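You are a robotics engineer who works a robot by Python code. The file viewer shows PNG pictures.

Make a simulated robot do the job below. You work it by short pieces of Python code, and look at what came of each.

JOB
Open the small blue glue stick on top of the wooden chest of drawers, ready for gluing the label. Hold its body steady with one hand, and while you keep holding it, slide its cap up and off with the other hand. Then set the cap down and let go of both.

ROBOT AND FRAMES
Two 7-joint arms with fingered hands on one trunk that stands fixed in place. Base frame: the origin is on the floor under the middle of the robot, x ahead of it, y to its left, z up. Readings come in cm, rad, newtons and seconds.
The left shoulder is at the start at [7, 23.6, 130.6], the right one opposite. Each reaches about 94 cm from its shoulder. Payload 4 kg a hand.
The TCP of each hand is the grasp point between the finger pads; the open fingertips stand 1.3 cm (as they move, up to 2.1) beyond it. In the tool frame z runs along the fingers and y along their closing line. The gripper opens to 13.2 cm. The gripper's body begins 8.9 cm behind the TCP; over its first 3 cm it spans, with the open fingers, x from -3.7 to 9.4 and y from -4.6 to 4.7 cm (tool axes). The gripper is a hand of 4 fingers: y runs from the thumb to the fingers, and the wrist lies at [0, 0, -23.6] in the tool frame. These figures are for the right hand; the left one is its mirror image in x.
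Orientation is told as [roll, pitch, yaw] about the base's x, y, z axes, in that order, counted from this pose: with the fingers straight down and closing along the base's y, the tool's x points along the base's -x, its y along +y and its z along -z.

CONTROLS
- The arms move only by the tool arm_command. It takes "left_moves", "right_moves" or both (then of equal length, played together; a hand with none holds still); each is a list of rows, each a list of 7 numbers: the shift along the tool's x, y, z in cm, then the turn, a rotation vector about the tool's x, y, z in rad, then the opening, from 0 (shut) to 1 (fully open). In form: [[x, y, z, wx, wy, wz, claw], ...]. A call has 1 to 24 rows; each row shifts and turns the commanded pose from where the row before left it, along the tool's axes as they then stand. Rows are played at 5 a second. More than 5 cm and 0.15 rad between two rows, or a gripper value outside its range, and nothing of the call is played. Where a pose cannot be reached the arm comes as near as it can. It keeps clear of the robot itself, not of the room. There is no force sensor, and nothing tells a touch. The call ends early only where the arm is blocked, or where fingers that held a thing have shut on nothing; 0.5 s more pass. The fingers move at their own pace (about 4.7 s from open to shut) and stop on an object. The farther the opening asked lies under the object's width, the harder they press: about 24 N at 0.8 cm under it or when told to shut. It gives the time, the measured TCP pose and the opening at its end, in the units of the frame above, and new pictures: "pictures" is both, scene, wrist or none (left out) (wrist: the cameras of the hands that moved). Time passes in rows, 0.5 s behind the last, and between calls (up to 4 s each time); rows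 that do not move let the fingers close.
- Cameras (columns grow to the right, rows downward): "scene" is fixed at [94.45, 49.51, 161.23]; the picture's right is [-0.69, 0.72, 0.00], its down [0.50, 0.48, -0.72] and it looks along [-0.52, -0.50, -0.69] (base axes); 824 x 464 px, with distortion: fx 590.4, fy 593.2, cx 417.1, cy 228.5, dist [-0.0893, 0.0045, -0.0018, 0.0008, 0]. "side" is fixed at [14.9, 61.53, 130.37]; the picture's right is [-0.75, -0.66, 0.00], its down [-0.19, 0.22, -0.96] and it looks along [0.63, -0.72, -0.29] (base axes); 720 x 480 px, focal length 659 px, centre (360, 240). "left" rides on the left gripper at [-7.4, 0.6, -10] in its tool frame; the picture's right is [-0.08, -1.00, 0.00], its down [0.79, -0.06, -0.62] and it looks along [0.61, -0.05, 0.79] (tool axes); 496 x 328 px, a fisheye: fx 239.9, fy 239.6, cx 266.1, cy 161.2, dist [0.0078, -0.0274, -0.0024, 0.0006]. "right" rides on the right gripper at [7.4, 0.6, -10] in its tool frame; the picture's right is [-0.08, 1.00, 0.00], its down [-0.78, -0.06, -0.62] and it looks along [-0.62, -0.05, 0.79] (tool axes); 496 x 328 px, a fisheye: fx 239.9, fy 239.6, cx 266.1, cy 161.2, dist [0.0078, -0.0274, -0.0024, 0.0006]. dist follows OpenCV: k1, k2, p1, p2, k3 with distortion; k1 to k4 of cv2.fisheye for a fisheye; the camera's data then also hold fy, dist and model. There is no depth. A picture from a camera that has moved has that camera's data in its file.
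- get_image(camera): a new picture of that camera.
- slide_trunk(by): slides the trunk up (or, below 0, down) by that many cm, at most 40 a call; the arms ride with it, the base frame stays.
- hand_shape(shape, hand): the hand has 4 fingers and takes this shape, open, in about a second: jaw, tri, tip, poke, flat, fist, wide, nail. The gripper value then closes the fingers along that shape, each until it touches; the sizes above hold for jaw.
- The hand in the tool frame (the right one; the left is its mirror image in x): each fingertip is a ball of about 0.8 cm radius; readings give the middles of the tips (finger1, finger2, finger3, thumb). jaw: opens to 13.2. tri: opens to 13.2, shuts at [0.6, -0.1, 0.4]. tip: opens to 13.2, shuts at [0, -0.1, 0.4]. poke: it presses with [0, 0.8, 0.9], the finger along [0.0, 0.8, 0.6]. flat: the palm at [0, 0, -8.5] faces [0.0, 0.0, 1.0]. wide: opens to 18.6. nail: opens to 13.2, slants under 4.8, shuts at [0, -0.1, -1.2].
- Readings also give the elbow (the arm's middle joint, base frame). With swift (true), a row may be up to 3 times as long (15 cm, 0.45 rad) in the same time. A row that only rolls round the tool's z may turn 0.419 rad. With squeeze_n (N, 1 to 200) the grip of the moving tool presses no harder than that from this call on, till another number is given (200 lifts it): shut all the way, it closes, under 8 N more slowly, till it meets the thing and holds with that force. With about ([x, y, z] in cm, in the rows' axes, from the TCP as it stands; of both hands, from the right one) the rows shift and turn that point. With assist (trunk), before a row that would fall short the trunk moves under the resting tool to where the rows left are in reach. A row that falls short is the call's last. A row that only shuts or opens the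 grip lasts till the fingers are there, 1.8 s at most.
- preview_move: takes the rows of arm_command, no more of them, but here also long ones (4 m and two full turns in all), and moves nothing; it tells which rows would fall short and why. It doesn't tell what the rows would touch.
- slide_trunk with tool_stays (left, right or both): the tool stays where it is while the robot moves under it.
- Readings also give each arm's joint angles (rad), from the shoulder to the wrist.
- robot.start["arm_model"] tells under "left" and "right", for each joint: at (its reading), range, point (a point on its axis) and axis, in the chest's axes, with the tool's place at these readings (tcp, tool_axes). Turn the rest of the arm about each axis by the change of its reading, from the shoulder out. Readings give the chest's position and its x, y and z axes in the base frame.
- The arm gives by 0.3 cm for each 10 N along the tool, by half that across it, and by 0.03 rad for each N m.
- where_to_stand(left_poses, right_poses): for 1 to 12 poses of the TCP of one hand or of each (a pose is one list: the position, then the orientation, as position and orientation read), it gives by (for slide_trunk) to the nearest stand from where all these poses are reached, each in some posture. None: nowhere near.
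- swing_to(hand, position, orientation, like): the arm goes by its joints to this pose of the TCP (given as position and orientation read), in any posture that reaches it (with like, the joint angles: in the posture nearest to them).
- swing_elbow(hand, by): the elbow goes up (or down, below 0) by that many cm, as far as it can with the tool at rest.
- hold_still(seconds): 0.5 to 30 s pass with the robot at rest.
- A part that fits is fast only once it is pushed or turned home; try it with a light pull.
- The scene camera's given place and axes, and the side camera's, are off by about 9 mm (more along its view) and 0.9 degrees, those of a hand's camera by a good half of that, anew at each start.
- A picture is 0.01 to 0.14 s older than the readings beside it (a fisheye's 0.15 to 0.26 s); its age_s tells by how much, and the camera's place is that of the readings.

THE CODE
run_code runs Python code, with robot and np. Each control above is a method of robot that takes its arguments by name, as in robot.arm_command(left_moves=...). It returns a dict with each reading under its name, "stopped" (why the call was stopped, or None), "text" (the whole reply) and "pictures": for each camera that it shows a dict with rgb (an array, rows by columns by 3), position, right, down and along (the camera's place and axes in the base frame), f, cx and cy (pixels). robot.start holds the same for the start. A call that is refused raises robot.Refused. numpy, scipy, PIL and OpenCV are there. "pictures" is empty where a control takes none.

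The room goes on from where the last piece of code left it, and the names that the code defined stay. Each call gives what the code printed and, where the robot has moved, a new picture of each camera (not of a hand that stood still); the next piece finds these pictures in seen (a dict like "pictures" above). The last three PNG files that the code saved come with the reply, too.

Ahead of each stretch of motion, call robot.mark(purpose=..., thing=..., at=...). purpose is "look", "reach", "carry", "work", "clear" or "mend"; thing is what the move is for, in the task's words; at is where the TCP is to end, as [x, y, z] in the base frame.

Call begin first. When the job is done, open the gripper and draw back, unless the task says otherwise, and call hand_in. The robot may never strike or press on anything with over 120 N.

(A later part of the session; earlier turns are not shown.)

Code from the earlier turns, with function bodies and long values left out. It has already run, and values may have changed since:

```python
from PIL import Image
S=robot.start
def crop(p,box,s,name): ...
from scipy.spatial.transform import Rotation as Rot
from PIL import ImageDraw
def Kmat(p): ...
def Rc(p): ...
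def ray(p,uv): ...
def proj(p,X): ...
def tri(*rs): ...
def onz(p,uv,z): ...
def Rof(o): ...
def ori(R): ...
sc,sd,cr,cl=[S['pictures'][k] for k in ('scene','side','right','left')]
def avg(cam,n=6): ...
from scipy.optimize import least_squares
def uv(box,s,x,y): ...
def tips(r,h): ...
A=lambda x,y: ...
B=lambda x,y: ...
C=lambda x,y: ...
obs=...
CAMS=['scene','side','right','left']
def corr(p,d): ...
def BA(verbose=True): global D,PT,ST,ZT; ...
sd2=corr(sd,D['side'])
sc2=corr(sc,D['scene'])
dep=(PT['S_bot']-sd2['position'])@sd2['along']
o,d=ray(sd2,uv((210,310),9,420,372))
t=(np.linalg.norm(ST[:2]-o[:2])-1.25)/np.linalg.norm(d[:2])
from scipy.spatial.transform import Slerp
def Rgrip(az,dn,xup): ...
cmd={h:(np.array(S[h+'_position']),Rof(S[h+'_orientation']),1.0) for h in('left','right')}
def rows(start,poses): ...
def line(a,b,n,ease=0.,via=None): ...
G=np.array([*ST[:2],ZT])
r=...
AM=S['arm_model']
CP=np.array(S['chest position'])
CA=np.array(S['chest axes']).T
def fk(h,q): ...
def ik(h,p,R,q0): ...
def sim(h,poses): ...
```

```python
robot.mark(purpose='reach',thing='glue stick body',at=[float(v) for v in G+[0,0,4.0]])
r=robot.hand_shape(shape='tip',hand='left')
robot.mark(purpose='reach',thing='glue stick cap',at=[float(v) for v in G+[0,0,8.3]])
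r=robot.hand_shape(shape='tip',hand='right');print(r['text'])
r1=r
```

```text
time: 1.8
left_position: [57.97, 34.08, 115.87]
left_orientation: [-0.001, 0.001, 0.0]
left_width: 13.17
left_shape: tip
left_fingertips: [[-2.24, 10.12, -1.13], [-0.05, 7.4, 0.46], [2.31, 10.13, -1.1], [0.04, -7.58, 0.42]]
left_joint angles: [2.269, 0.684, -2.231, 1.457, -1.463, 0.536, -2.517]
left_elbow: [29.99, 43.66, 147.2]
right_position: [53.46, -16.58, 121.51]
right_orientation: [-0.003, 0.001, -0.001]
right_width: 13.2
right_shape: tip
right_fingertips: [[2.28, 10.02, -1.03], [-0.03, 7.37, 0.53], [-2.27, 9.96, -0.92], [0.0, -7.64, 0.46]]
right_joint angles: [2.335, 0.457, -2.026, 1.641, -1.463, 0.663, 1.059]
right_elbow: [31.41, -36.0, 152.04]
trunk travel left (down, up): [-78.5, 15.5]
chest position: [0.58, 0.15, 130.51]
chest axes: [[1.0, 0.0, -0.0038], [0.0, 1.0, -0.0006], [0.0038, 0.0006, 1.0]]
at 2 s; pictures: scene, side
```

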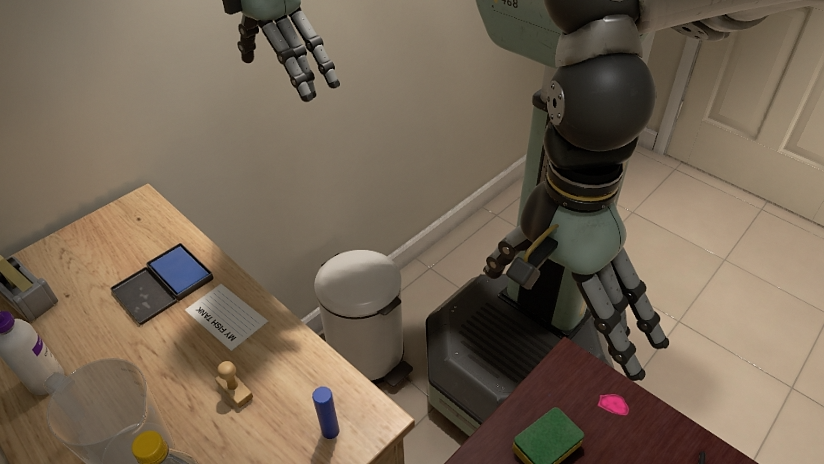

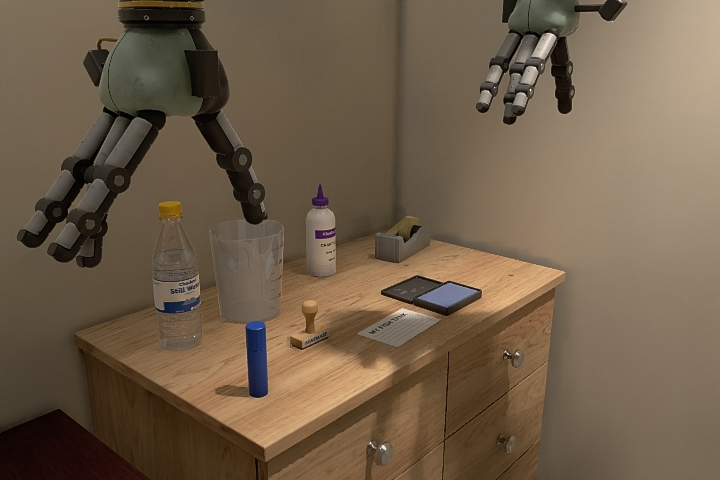

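```python
RL=Rgrip(-68,18,False);RR=Rgrip(48,57,True)
pL=G+[0,0,4.0];pR=G+[0,0,8.45]
preL=(pL-5.5*RL[:,2],RL,.4);preR=(pR-8*RR[:,2],RR,.4)
PL=line(cmd['left'],preL,22,ease=.5,via=pL-13*RL[:,2]+[0,0,6]);PR=line(cmd['right'],preR,22,ease=.5,via=pR-22*RR[:,2])
for h,P in(('left',PL),('right',PR)):
    a=np.array(rows(cmd[h],P));print(np.linalg.norm(a[:,:3],axis=1).max(),np.linalg.norm(a[:,3:6],axis=1).max(),sim(h,P))
print(robot.preview_move(left_moves=rows(cmd['left'],PL+[(pL,RL,.4)]*2),right_moves=rows(cmd['right'],PR+[(pR,RR,.4),(pR+[0,0,5],RR,.4)]))['text'])
print(robot.preview_move(right_moves=rows(cmd['right'],PR+[(pR,RR,.4),(np.array([70.5,6.5,ZT+1.9]),RR,.4)]))['text'])
```

```text
1.9282377250126885 0.094864167320856 (array([ 1.209,  0.585, -2.179,  0.733,  0.693,  0.841, -3.002]), np.float64(0.0), array([ 34.871,  40.65 , 118.1  ]), array([63.701, 39.377, 99.071]))
2.320327090474789 0.13272602657229784 (array([ 1.344,  0.081, -1.214,  1.012, -1.122, -0.353,  3.002]), np.float64(0.0), array([ 41.294, -23.349, 123.785]), array([ 62.555,   0.894, 121.047]))
every row is in reach
left fingertips at the last pose, as now bent (base frame): [[83.2, 17.6, 92.7], [81.0, 15.9, 90.0], [82.8, 19.0, 88.3], [67.1, 10.3, 90.1]]
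right fingertips at the last pose, as now bent (base frame): [[82.3, 8.1, 101.8], [79.7, 9.0, 99.3], [79.8, 5.2, 99.3], [68.5, 19.0, 99.3]]
every row is in reach
right fingertips at the last pose, as now bent (base frame): [[78.8, 0.9, 90.2], [76.1, 1.8, 87.7], [76.2, -2.0, 87.7], [64.9, 11.8, 87.8]]
at 2 s; pictures: scene, side
```

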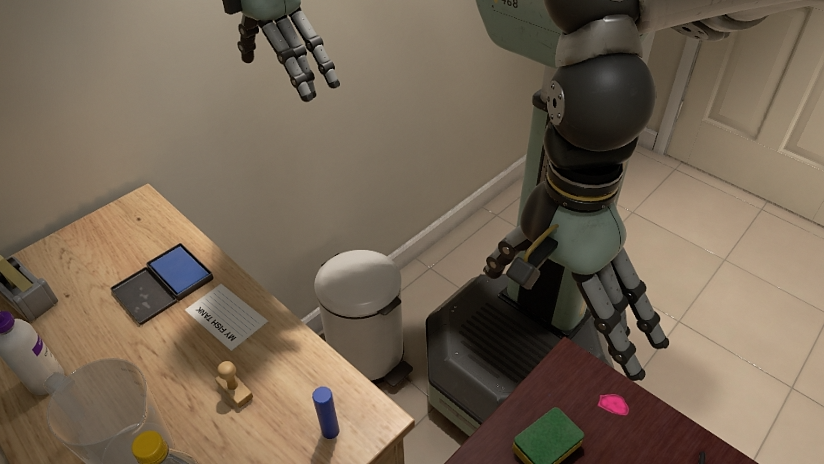

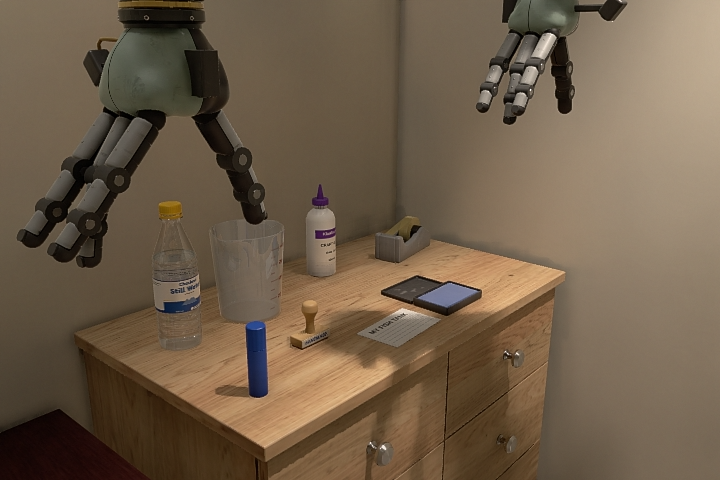

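```python
RR=Rgrip(58,55,True);preR=(pR-7*RR[:,2],RR,.4)
PR=line(cmd['right'],preR,20,ease=.5,via=pR-19*RR[:,2]);PL=line(cmd['left'],preL,20,ease=.5,via=pL-13*RL[:,2]+[0,0,6])
print(sim('right',PR),sim('right',PR+[(pR,RR,.4)]))
pv=robot.preview_move(left_moves=rows(cmd['left'],PL+[(pL,RL,.4)]*3),right_moves=rows(cmd['right'],PR+[(pR,RR,.4),(pR+[0,0,5],RR,.4),(np.array([70.5,6.5,ZT+1.9]),RR,.4)]));print(pv['text'])
def go(left=None,right=None,**kw):
    a={h+'_moves':rows(cmd[h],P) for h,P in(('left',left),('right',right)) if P}
    r=robot.arm_command(**a,**kw)
    for h,P in(('left',left),('right',right)):
        if P: cmd[h]=P[-1]
        print(h,'err',np.array(r[h+'_position'])-cmd[h][0],Rot.from_matrix(Rof(r[h+'_orientation'])@cmd[h][1].T).as_rotvec())
    print('stopped',r['stopped']);print(r['text']);return r
def mark(p,t,at): robot.mark(purpose=p,thing=t,at=[float(v) for v in at])
if pv['every row is in reach']:
    mark('reach','glue stick',preL[0]);r2=go(PL,PR)
```

```text
(array([ 1.393,  0.099, -1.347,  0.938, -1.028, -0.112,  2.84 ]), np.float64(0.0), array([ 41.517, -23.863, 125.046]), array([ 64.77 ,  -1.203, 119.611])) (array([ 1.361, -0.128, -1.434,  0.525, -0.908,  0.012,  2.688]), np.float64(0.01), array([ 40.475, -15.975, 123.858]), array([ 66.878,   2.197, 113.877]))
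every row is in reach
left fingertips at the last pose, as now bent (base frame): [[83.2, 17.6, 92.7], [81.0, 15.9, 90.1], [82.8, 19.0, 88.4], [67.1, 10.3, 90.1]]
right fingertips at the last pose, as now bent (base frame): [[79.6, 2.3, 90.3], [76.9, 2.9, 87.7], [77.6, -0.9, 87.6], [64.1, 10.7, 87.8]]
at 2 s; pictures: scene, side
```

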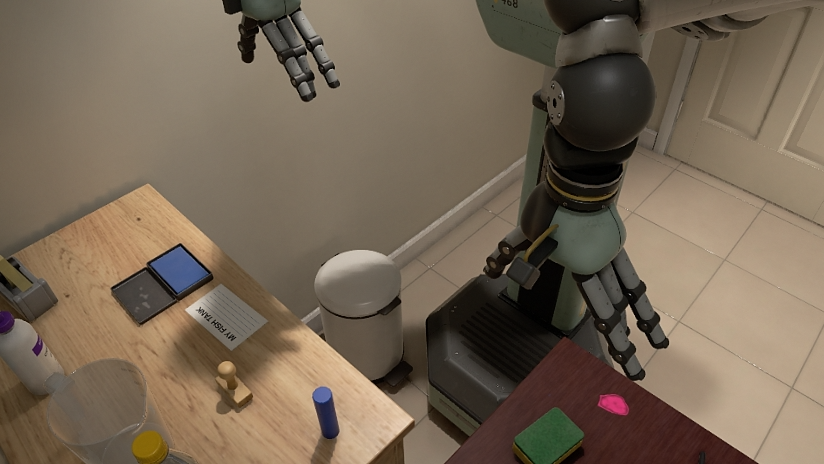

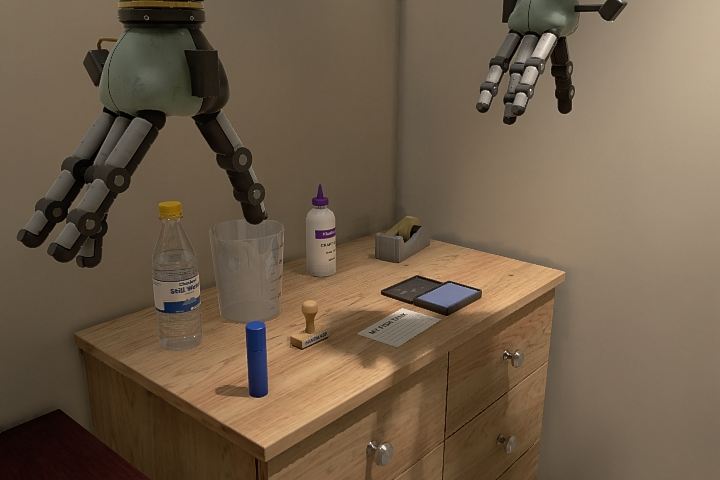

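```python
mark('reach','glue stick',preL[0]);r2=go(PL,PR)
```

```text
left err [-0.167 -0.242  0.041] [-0.003 -0.002 -0.002]
right err [-0.168  0.023  0.177] [ 0.001 -0.001  0.002]
stopped None
time: 7.2
left_position: [71.96, 18.3, 91.81]
left_orientation: [0.004, -1.26, -1.193]
left_width: 5.23
left_shape: tip
left_fingertips: [[-2.25, 10.18, -1.06], [-0.04, 3.34, 0.56], [2.31, 10.13, -1.1], [-0.01, -3.61, 0.38]]
left_joint angles: [1.239, 0.599, -2.236, 0.78, 0.733, 0.801, -2.983]
left_elbow: [34.97, 41.13, 118.77]
right_position: [71.79, 10.31, 100.43]
right_orientation: [0.001, 0.612, -2.127]
right_width: 5.23
right_shape: tip
right_fingertips: [[2.28, 9.88, -0.89], [0.02, 3.35, 0.48], [-2.31, 9.91, -0.9], [-0.07, -3.65, 0.38]]
right_joint angles: [1.429, 0.126, -1.422, 1.0, -0.995, -0.073, 2.911]
right_elbow: [41.72, -24.72, 126.07]
left joints allow a turn about the tool's z of: [0.524, -6.283]
right joints allow a turn about the tool's z of: [1.222, -6.283]
trunk travel left (down, up): [-78.5, 15.5]
chest position: [0.54, 0.23, 130.49]
chest axes: [[1.0, 0.0, -0.0045], [0.0, 1.0, -0.0012], [0.0045, 0.0012, 1.0]]
at 7 s; pictures: scene, right, left, side
```

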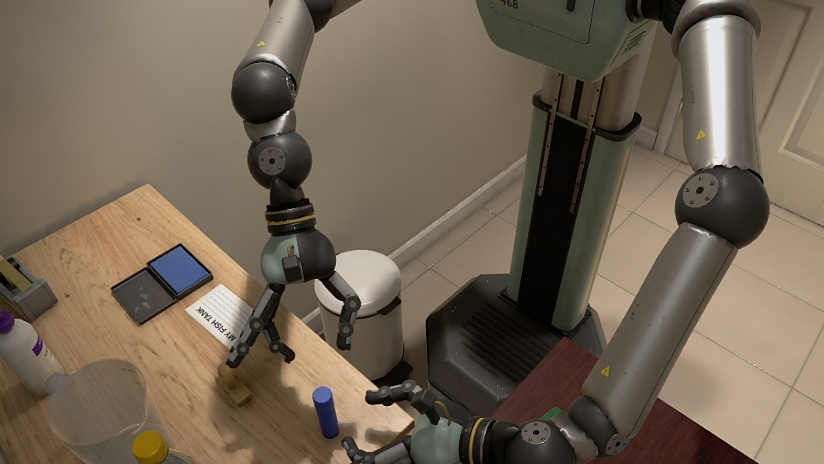

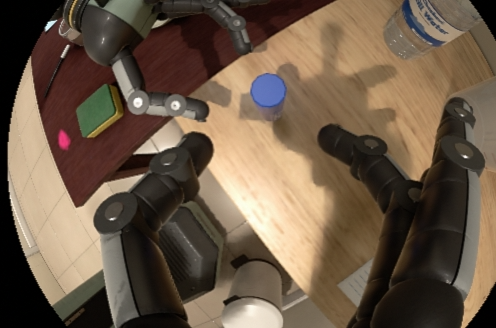

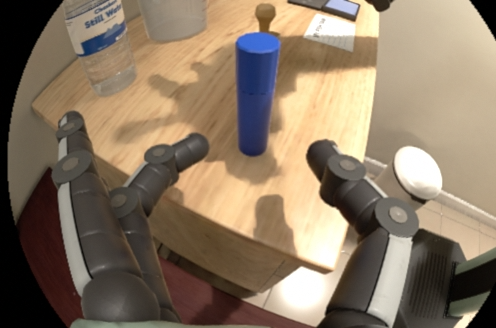

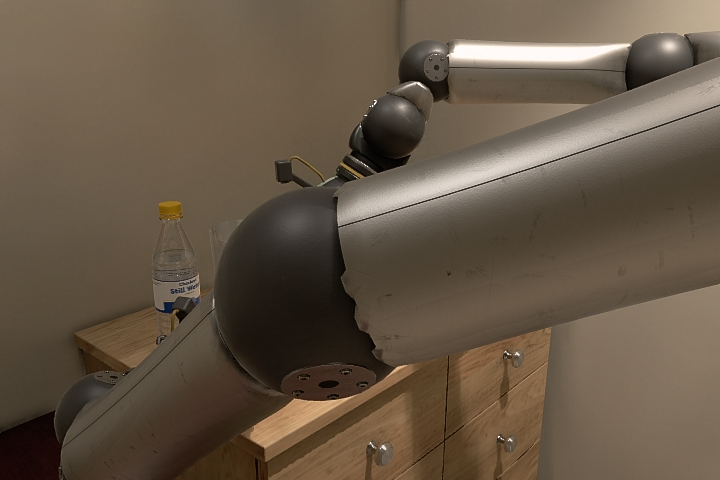

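```python
s2=dict(seen)
def overlay(c,p,r,box,s,name,rings=None,gamma=.7):
    q=corr(p,D[c]);a=(255*(p['rgb']/255.)**gamma).astype(np.uint8)
    im=Image.fromarray(a).crop(box);im=im.resize((im.width*s,im.height*s),Image.BICUBIC);d=ImageDraw.Draw(im)
    def poly(X,col):
        U=(proj(q,X)+.5-np.array(box[:2]))*s
        for u in U: d.ellipse((u[0]-1,u[1]-1,u[0]+1,u[1]+1),fill=col)
    th=np.linspace(0,2*np.pi,40)[:,None]
    for h in('left','right'):
        for X in tips(r,h):
            v=X-q['position'];v/=np.linalg.norm(v);e=np.cross(v,[0,.1,1]);e/=np.linalg.norm(e)
            poly(X+.8*(np.cos(th)*e+np.sin(th)*np.cross(v,e)),'red');poly([X],'red')
    for X in (rings if rings is not None else [PT['S_bot'],PT['S_bot']+[0,0,6.53],PT['S_top']]):
        poly(X+1.22*np.c_[np.cos(th),np.sin(th),0*th],'lime');poly([X],'lime')
    im.save(name)
overlay('left',s2['left'],r2,(150,0,400,200),6,'a.png')
overlay('right',s2['right'],r2,(150,10,400,200),6,'b.png')
overlay('scene',s2['scene'],r2,(210,300,430,464),6,'c.png')
```

```text
at 7 s; pictures: a.png, b.png, c.png
```

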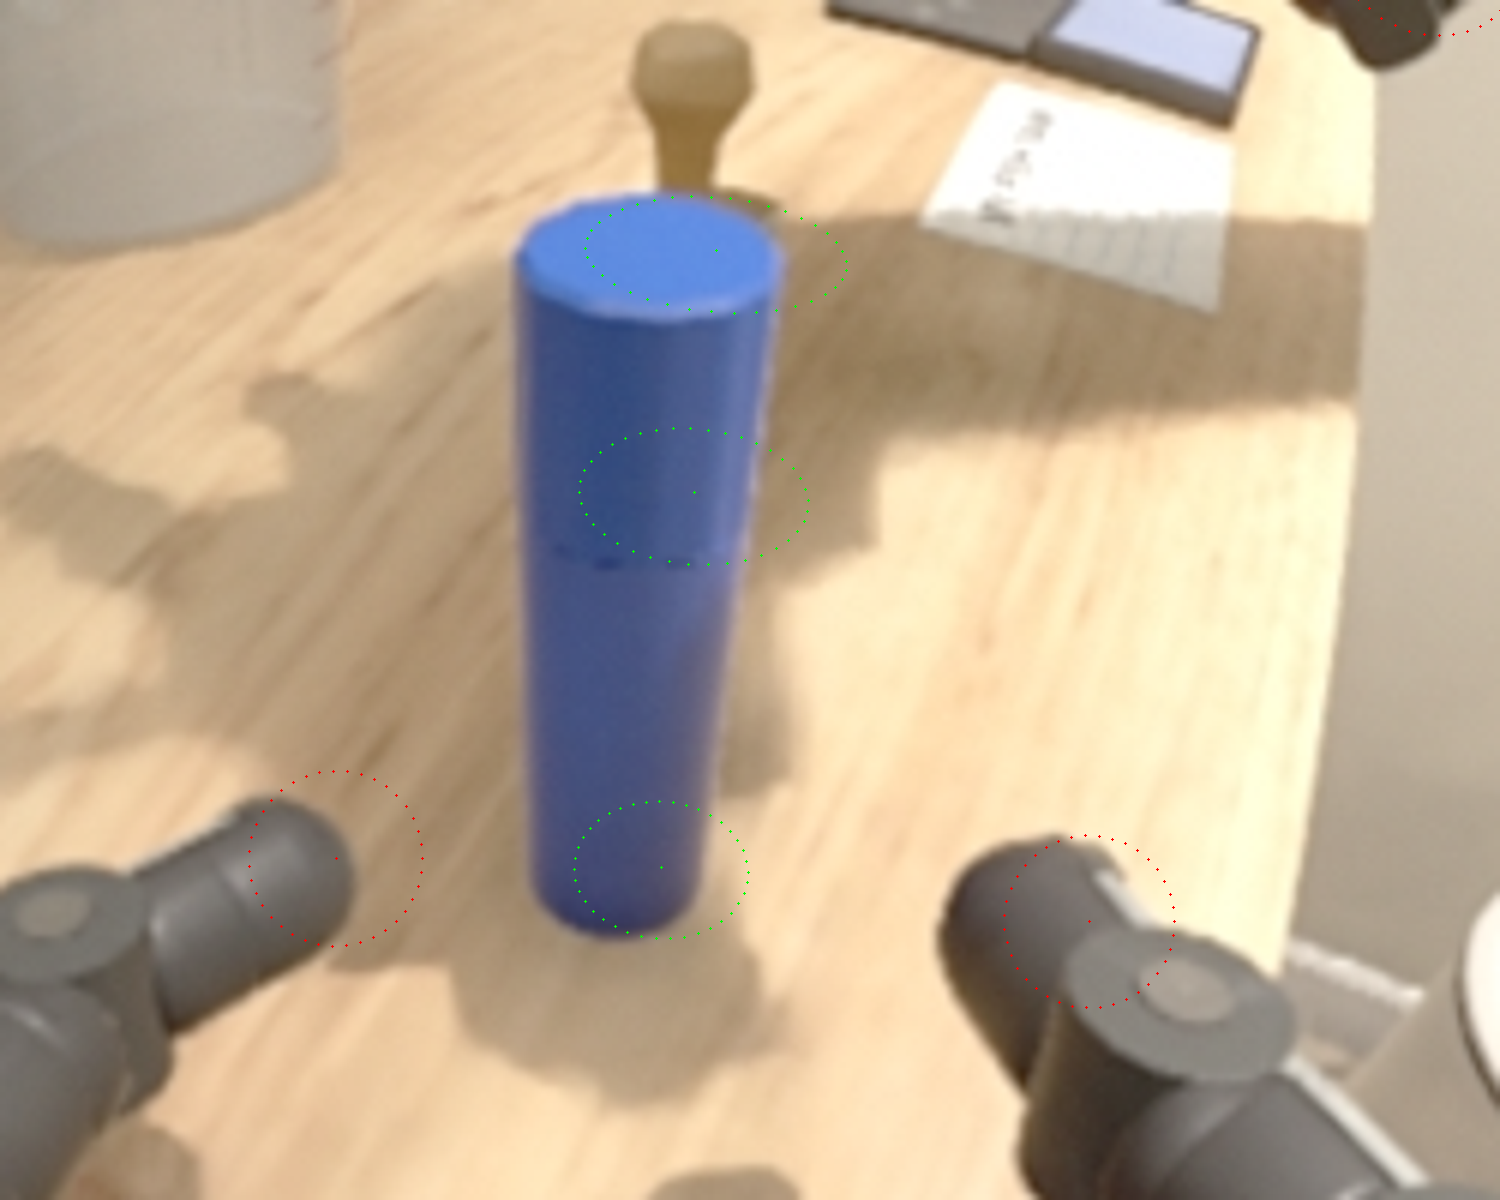

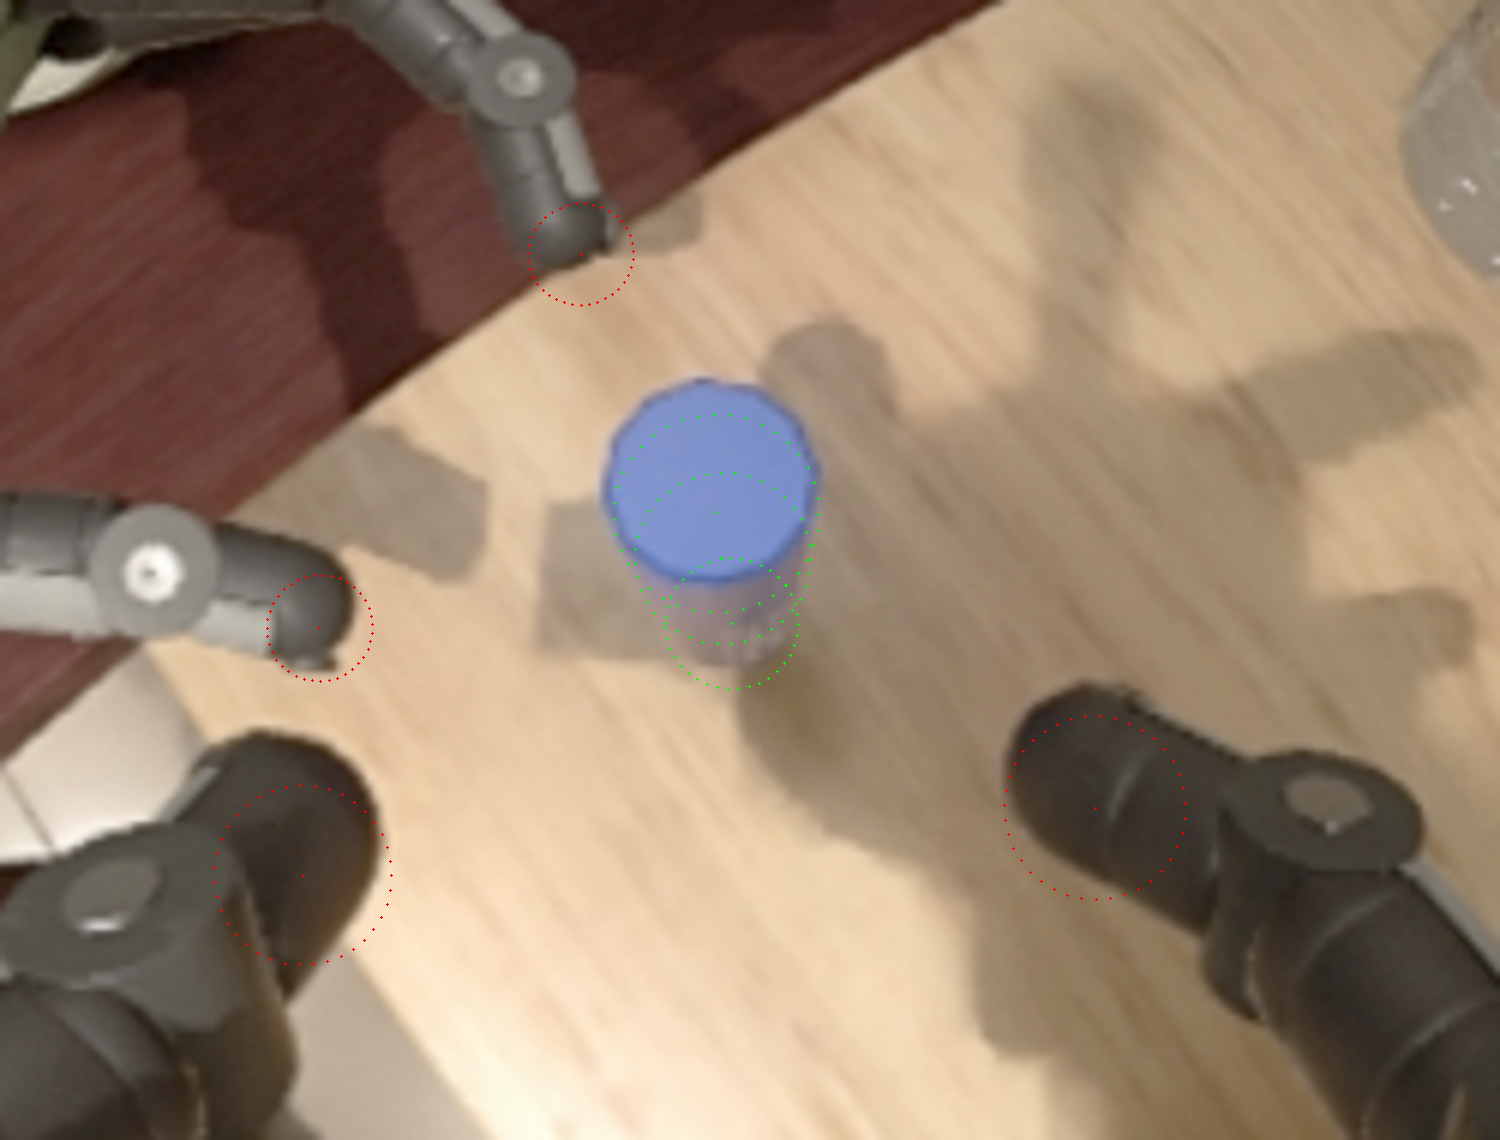

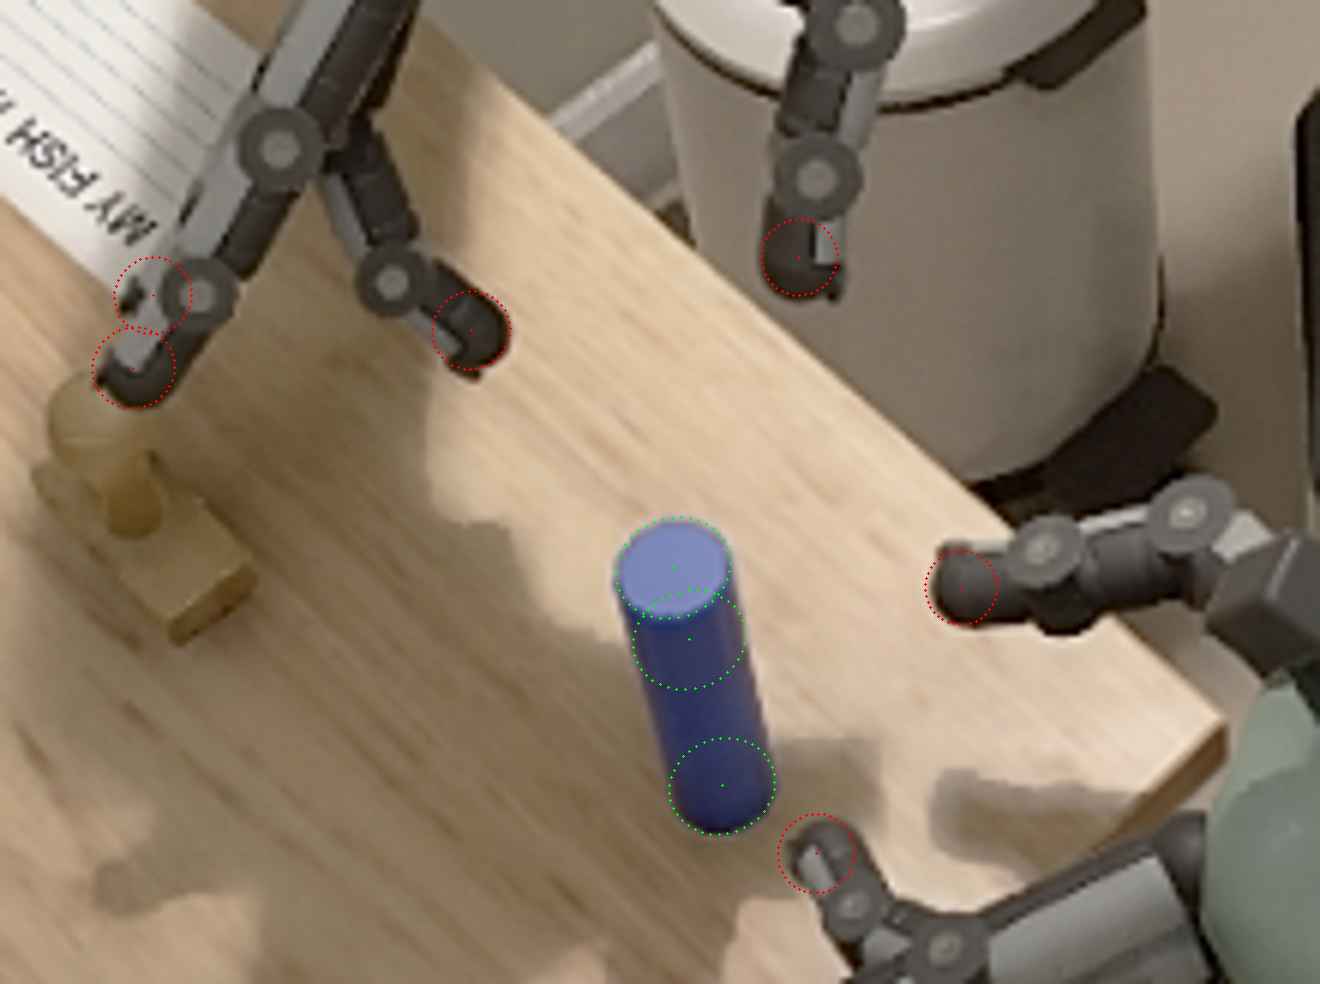

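```python
TL,TR=tips(r2,'left'),tips(r2,'right')
a=lambda x,y:uv((150,0),6,x,y);b=lambda x,y:uv((150,10),6,x,y);c=lambda x,y:uv((210,300),6,x,y)
for n,u,s in [(TL[1],(277,876),1.5),(TL[3],(1027,928),1.5),('S_top',(648,250),.6),('S_bot',(615,869),.7),('stamp',(692,76),1),('T_l1',(1236,147),1),('T_l2',(1218,313),.7),('T_l3',(918,224),.7),('T_l4',(1000,82),1)]: obs.append(('left',s2['left'],n,a(*u),s))
obs.append(('left',s2['left'],'T_fl',(334.5,270.5),1.5))
for n,u,s in [(TR[1],(1086,766),1.5),(TR[3],(283,824),1.5),(TL[1],(558,223),1.2),(TL[3],(298,596),1.2),('S_top',(712,482),.5),('S_bot',(727,600),1.2)]: obs.append(('right',s2['right'],n,b(*u),s))
for n,u,s in [(TR[1],(475,331),.7),(TR[3],(800,256),.7),(TR[0],(138,372),.8),(TL[1],(822,853),.7),(TL[3],(967,587),.7)]: obs.append(('scene',s2['scene'],n,c(*u),s))
BA(False)
for h,T in(('left',TL),('right',TR)):
    R=Rof(r2[h+'_orientation']);print(h,'stick in tool',R.T@(PT['S_bot']+[0,0,4 if h=='left' else 8.2]-r2[h+'_position']))
overlay('left',s2['left'],r2,(150,0,400,200),4,'a.png')
overlay('right',s2['right'],r2,(150,10,400,200),4,'b.png')
```

```text
table 86.14355955180501 stick [74.161 13.652  9.43 ] sig [0.089 0.036 0.04  0.066] rms 0.599247215559823
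scene [ 0.48   0.08  -0.841  0.008 -0.002  0.006]
side [-0.42   0.121 -0.233 -0.012  0.007 -0.005]
right [ 0.163  0.585  0.748  0.003 -0.     0.003]
left [ 0.56  -0.165  0.079 -0.004  0.     0.005]
left stick in tool [0.017 0.31  5.397]
right stick in tool [-0.149  0.242  7.332]
at 7 s; pictures: a.png, b.png
```

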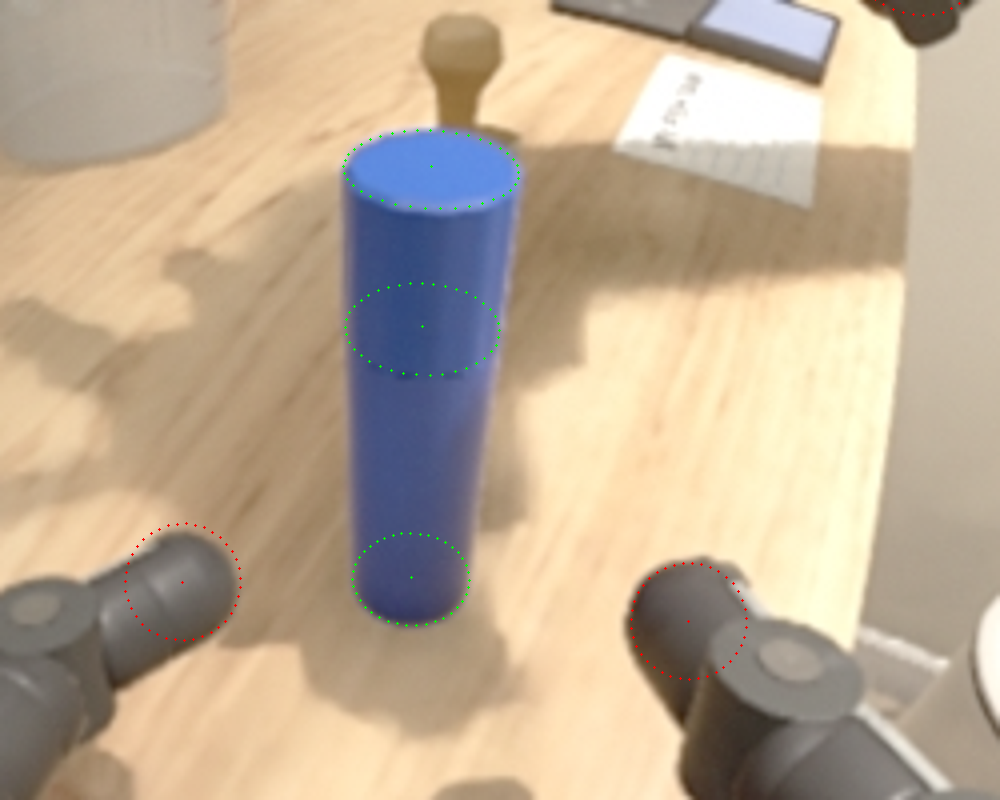

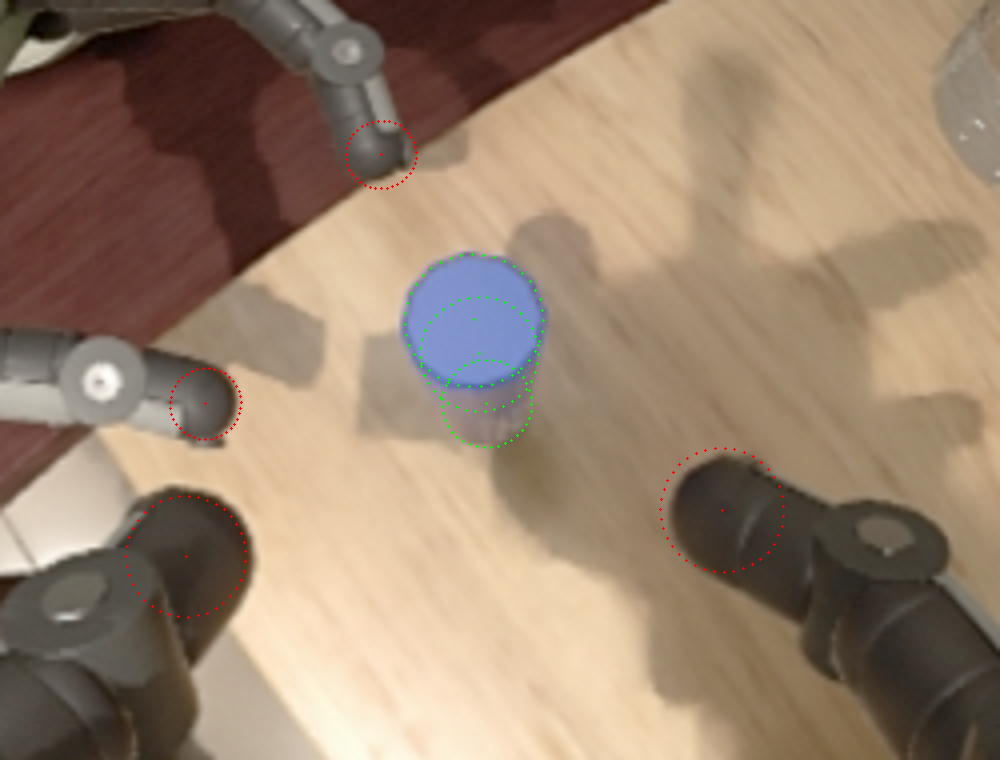

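```python
G=PT['S_bot'].copy()
def sync(r):
    for h in('left','right'): cmd[h]=(np.array(r[h+'_position']),cmd[h][1],cmd[h][2])
sync(r2)
pin=np.array([0,-.07,.40])
pL=G+[0,0,3.8]-RL@pin
mark('reach','glue stick body',pL)
r3=go(left=line(cmd['left'],(pL,RL,.27),6,ease=.7),pictures='none')
s3={k:robot.get_image(camera=k)['pictures'][k] for k in('left','right','scene')}
overlay('left',s3['left'],r3,(150,0,400,260),4,'a.png')
overlay('right',s3['right'],r3,(200,40,340,150),8,'b.png')
overlay('scene',s3['scene'],r3,(270,360,400,464),8,'c.png')
print((tips(r3,'left')-G)@Rgrip(-68,0,False))
```

```text
left err [ 0.096  0.019 -0.037] [-0.004 -0.002 -0.002]
right err [ 0.    0.02 -0.01] [0.001 0.001 0.002]
stopped None
time: 9.0
left_position: [74.18, 14.05, 90.03]
left_orientation: [0.001, -1.261, -1.19]
left_width: 3.52
left_shape: tip
left_fingertips: [[-2.34, 9.83, -0.86], [0.0, 2.53, 0.51], [2.3, 9.82, -0.92], [0.01, -2.67, 0.27]]
left_joint angles: [1.14, 0.429, -2.169, 0.532, 0.749, 0.843, -2.916]
left_elbow: [35.94, 35.6, 115.08]
right_position: [71.79, 10.33, 100.42]
right_orientation: [-0.001, 0.611, -2.128]
right_width: 5.23
right_shape: tip
right_fingertips: [[2.29, 10.27, -1.25], [0.02, 3.35, 0.48], [-2.29, 10.34, -1.26], [-0.07, -3.65, 0.38]]
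right_joint angles: [1.428, 0.124, -1.422, 1.0, -0.993, -0.073, 2.911]
right_elbow: [41.72, -24.72, 126.07]
left joints allow a turn about the tool's z of: [0.175, -6.283]
trunk travel left (down, up): [-78.5, 15.5]
chest position: [0.51, 0.11, 130.59]
chest axes: [[1.0, 0.0, -0.0047], [0.0, 1.0, -0.0011], [0.0047, 0.0011, 1.0]]
[[-6.38   9.996 -0.446]
 [-3.732  2.695  0.13 ]
 [-1.979  9.991 -1.917]
 [-3.794 -2.504 -0.114]]
at 9 s; pictures: scene, left, side, a.png, b.png, c.png
```

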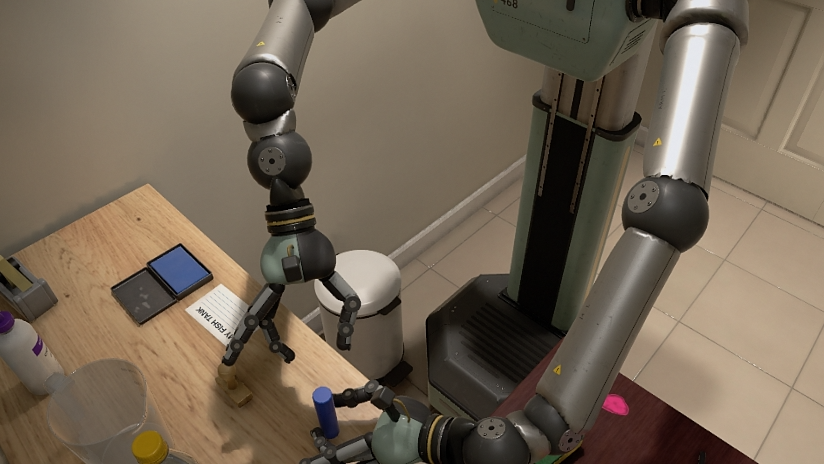

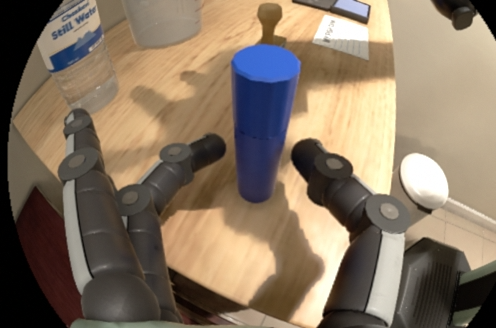

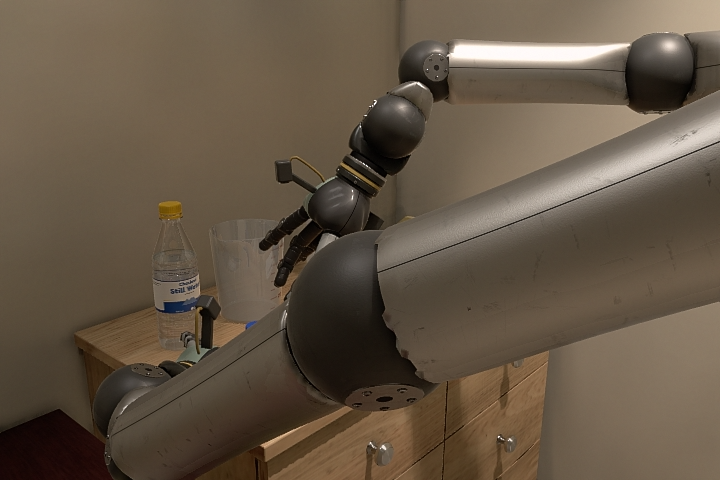

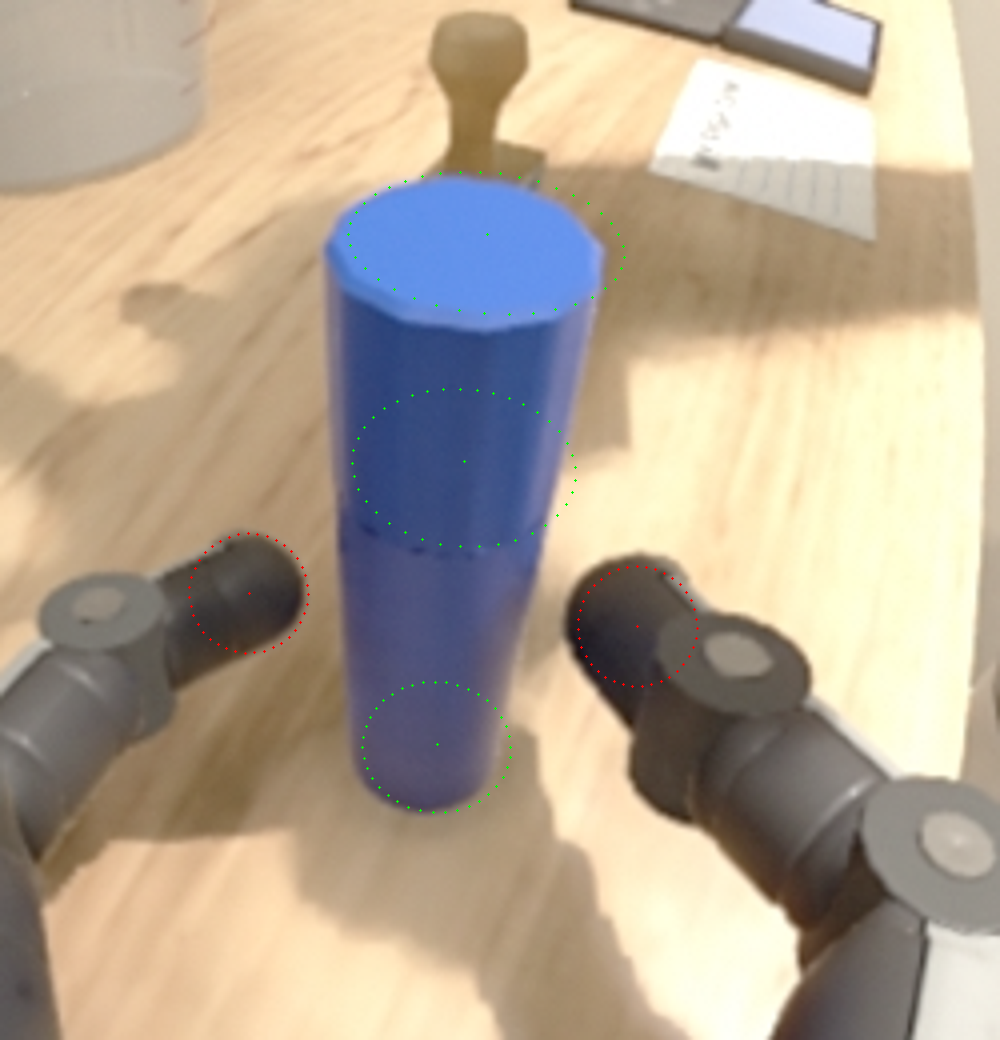

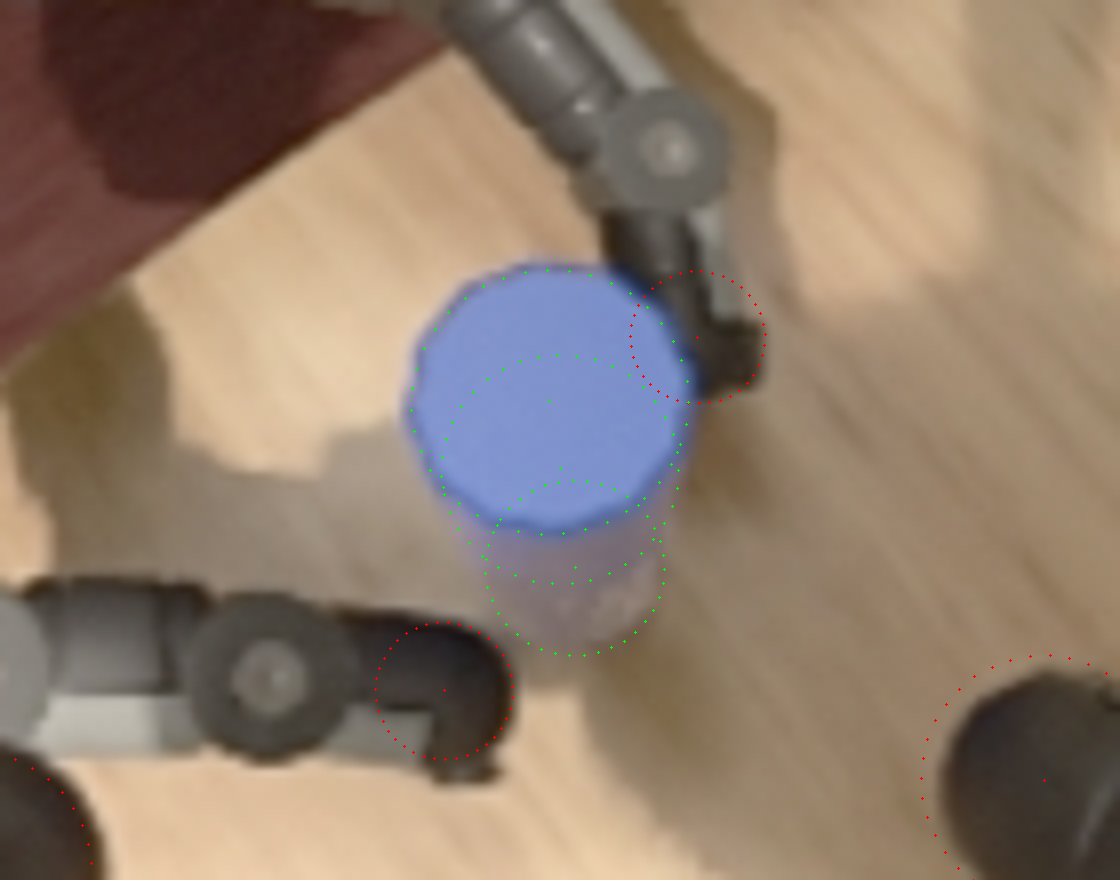

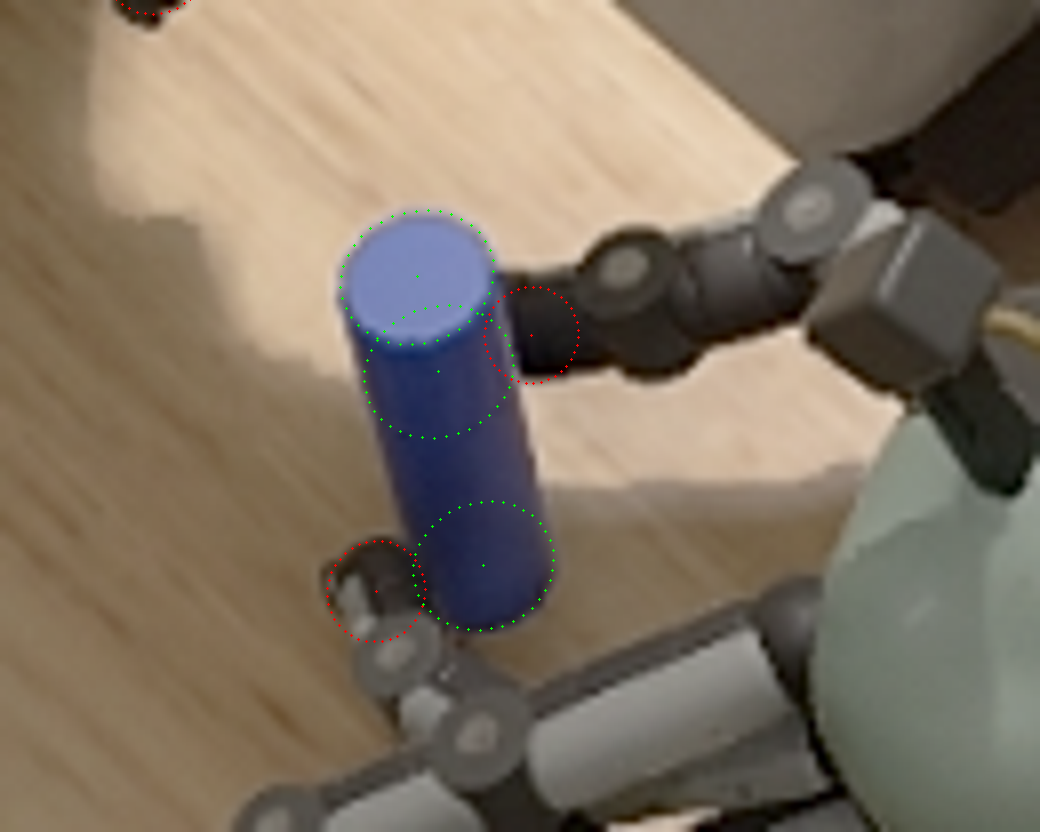

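```python
mark('reach','glue stick body',pL)
r4=go(left=[(pL,RL,g) for g in(.22,.17,.12,0.)],pictures='none')
def look(r,rings=None):
    s={k:robot.get_image(camera=k)['pictures'][k] for k in('left','right','scene')}
    overlay('left',s['left'],r,(150,0,400,260),4,'a.png',rings)
    overlay('right',s['right'],r,(170,40,370,230),5,'b.png',rings)
    overlay('scene',s['scene'],r,(260,330,400,464),7,'c.png',rings);return s
s4=look(r4)
```

```text
left err [ 0.096  0.039 -0.037] [-0.004 -0.002 -0.002]
right err [ 0.01  0.   -0.01] [0.001 0.001 0.002]
stopped None
time: 11.1
left_position: [74.18, 14.07, 90.03]
left_orientation: [0.001, -1.261, -1.19]
left_width: 2.22
left_shape: tip
left_fingertips: [[-2.27, 8.4, 0.1], [-0.01, 1.55, 0.4], [2.32, 8.37, 0.08], [0.05, -1.93, 0.19]]
left_joint angles: [1.14, 0.429, -2.169, 0.532, 0.749, 0.843, -2.916]
left_elbow: [35.94, 35.6, 115.08]
right_position: [71.8, 10.31, 100.42]
right_orientation: [-0.001, 0.611, -2.128]
right_width: 5.23
right_shape: tip
right_fingertips: [[2.29, 10.27, -1.25], [0.02, 3.35, 0.48], [-2.29, 10.34, -1.26], [-0.07, -3.65, 0.38]]
right_joint angles: [1.428, 0.124, -1.422, 1.0, -0.993, -0.073, 2.911]
right_elbow: [41.72, -24.72, 126.07]
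left joints allow a turn about the tool's z of: [0.175, -6.283]
trunk travel left (down, up): [-78.5, 15.5]
chest position: [0.51, 0.1, 130.59]
chest axes: [[1.0, 0.0, -0.0047], [0.0, 1.0, -0.001], [0.0047, 0.001, 1.0]]
at 11 s; pictures: scene, left, side, a.png, b.png, c.png
```

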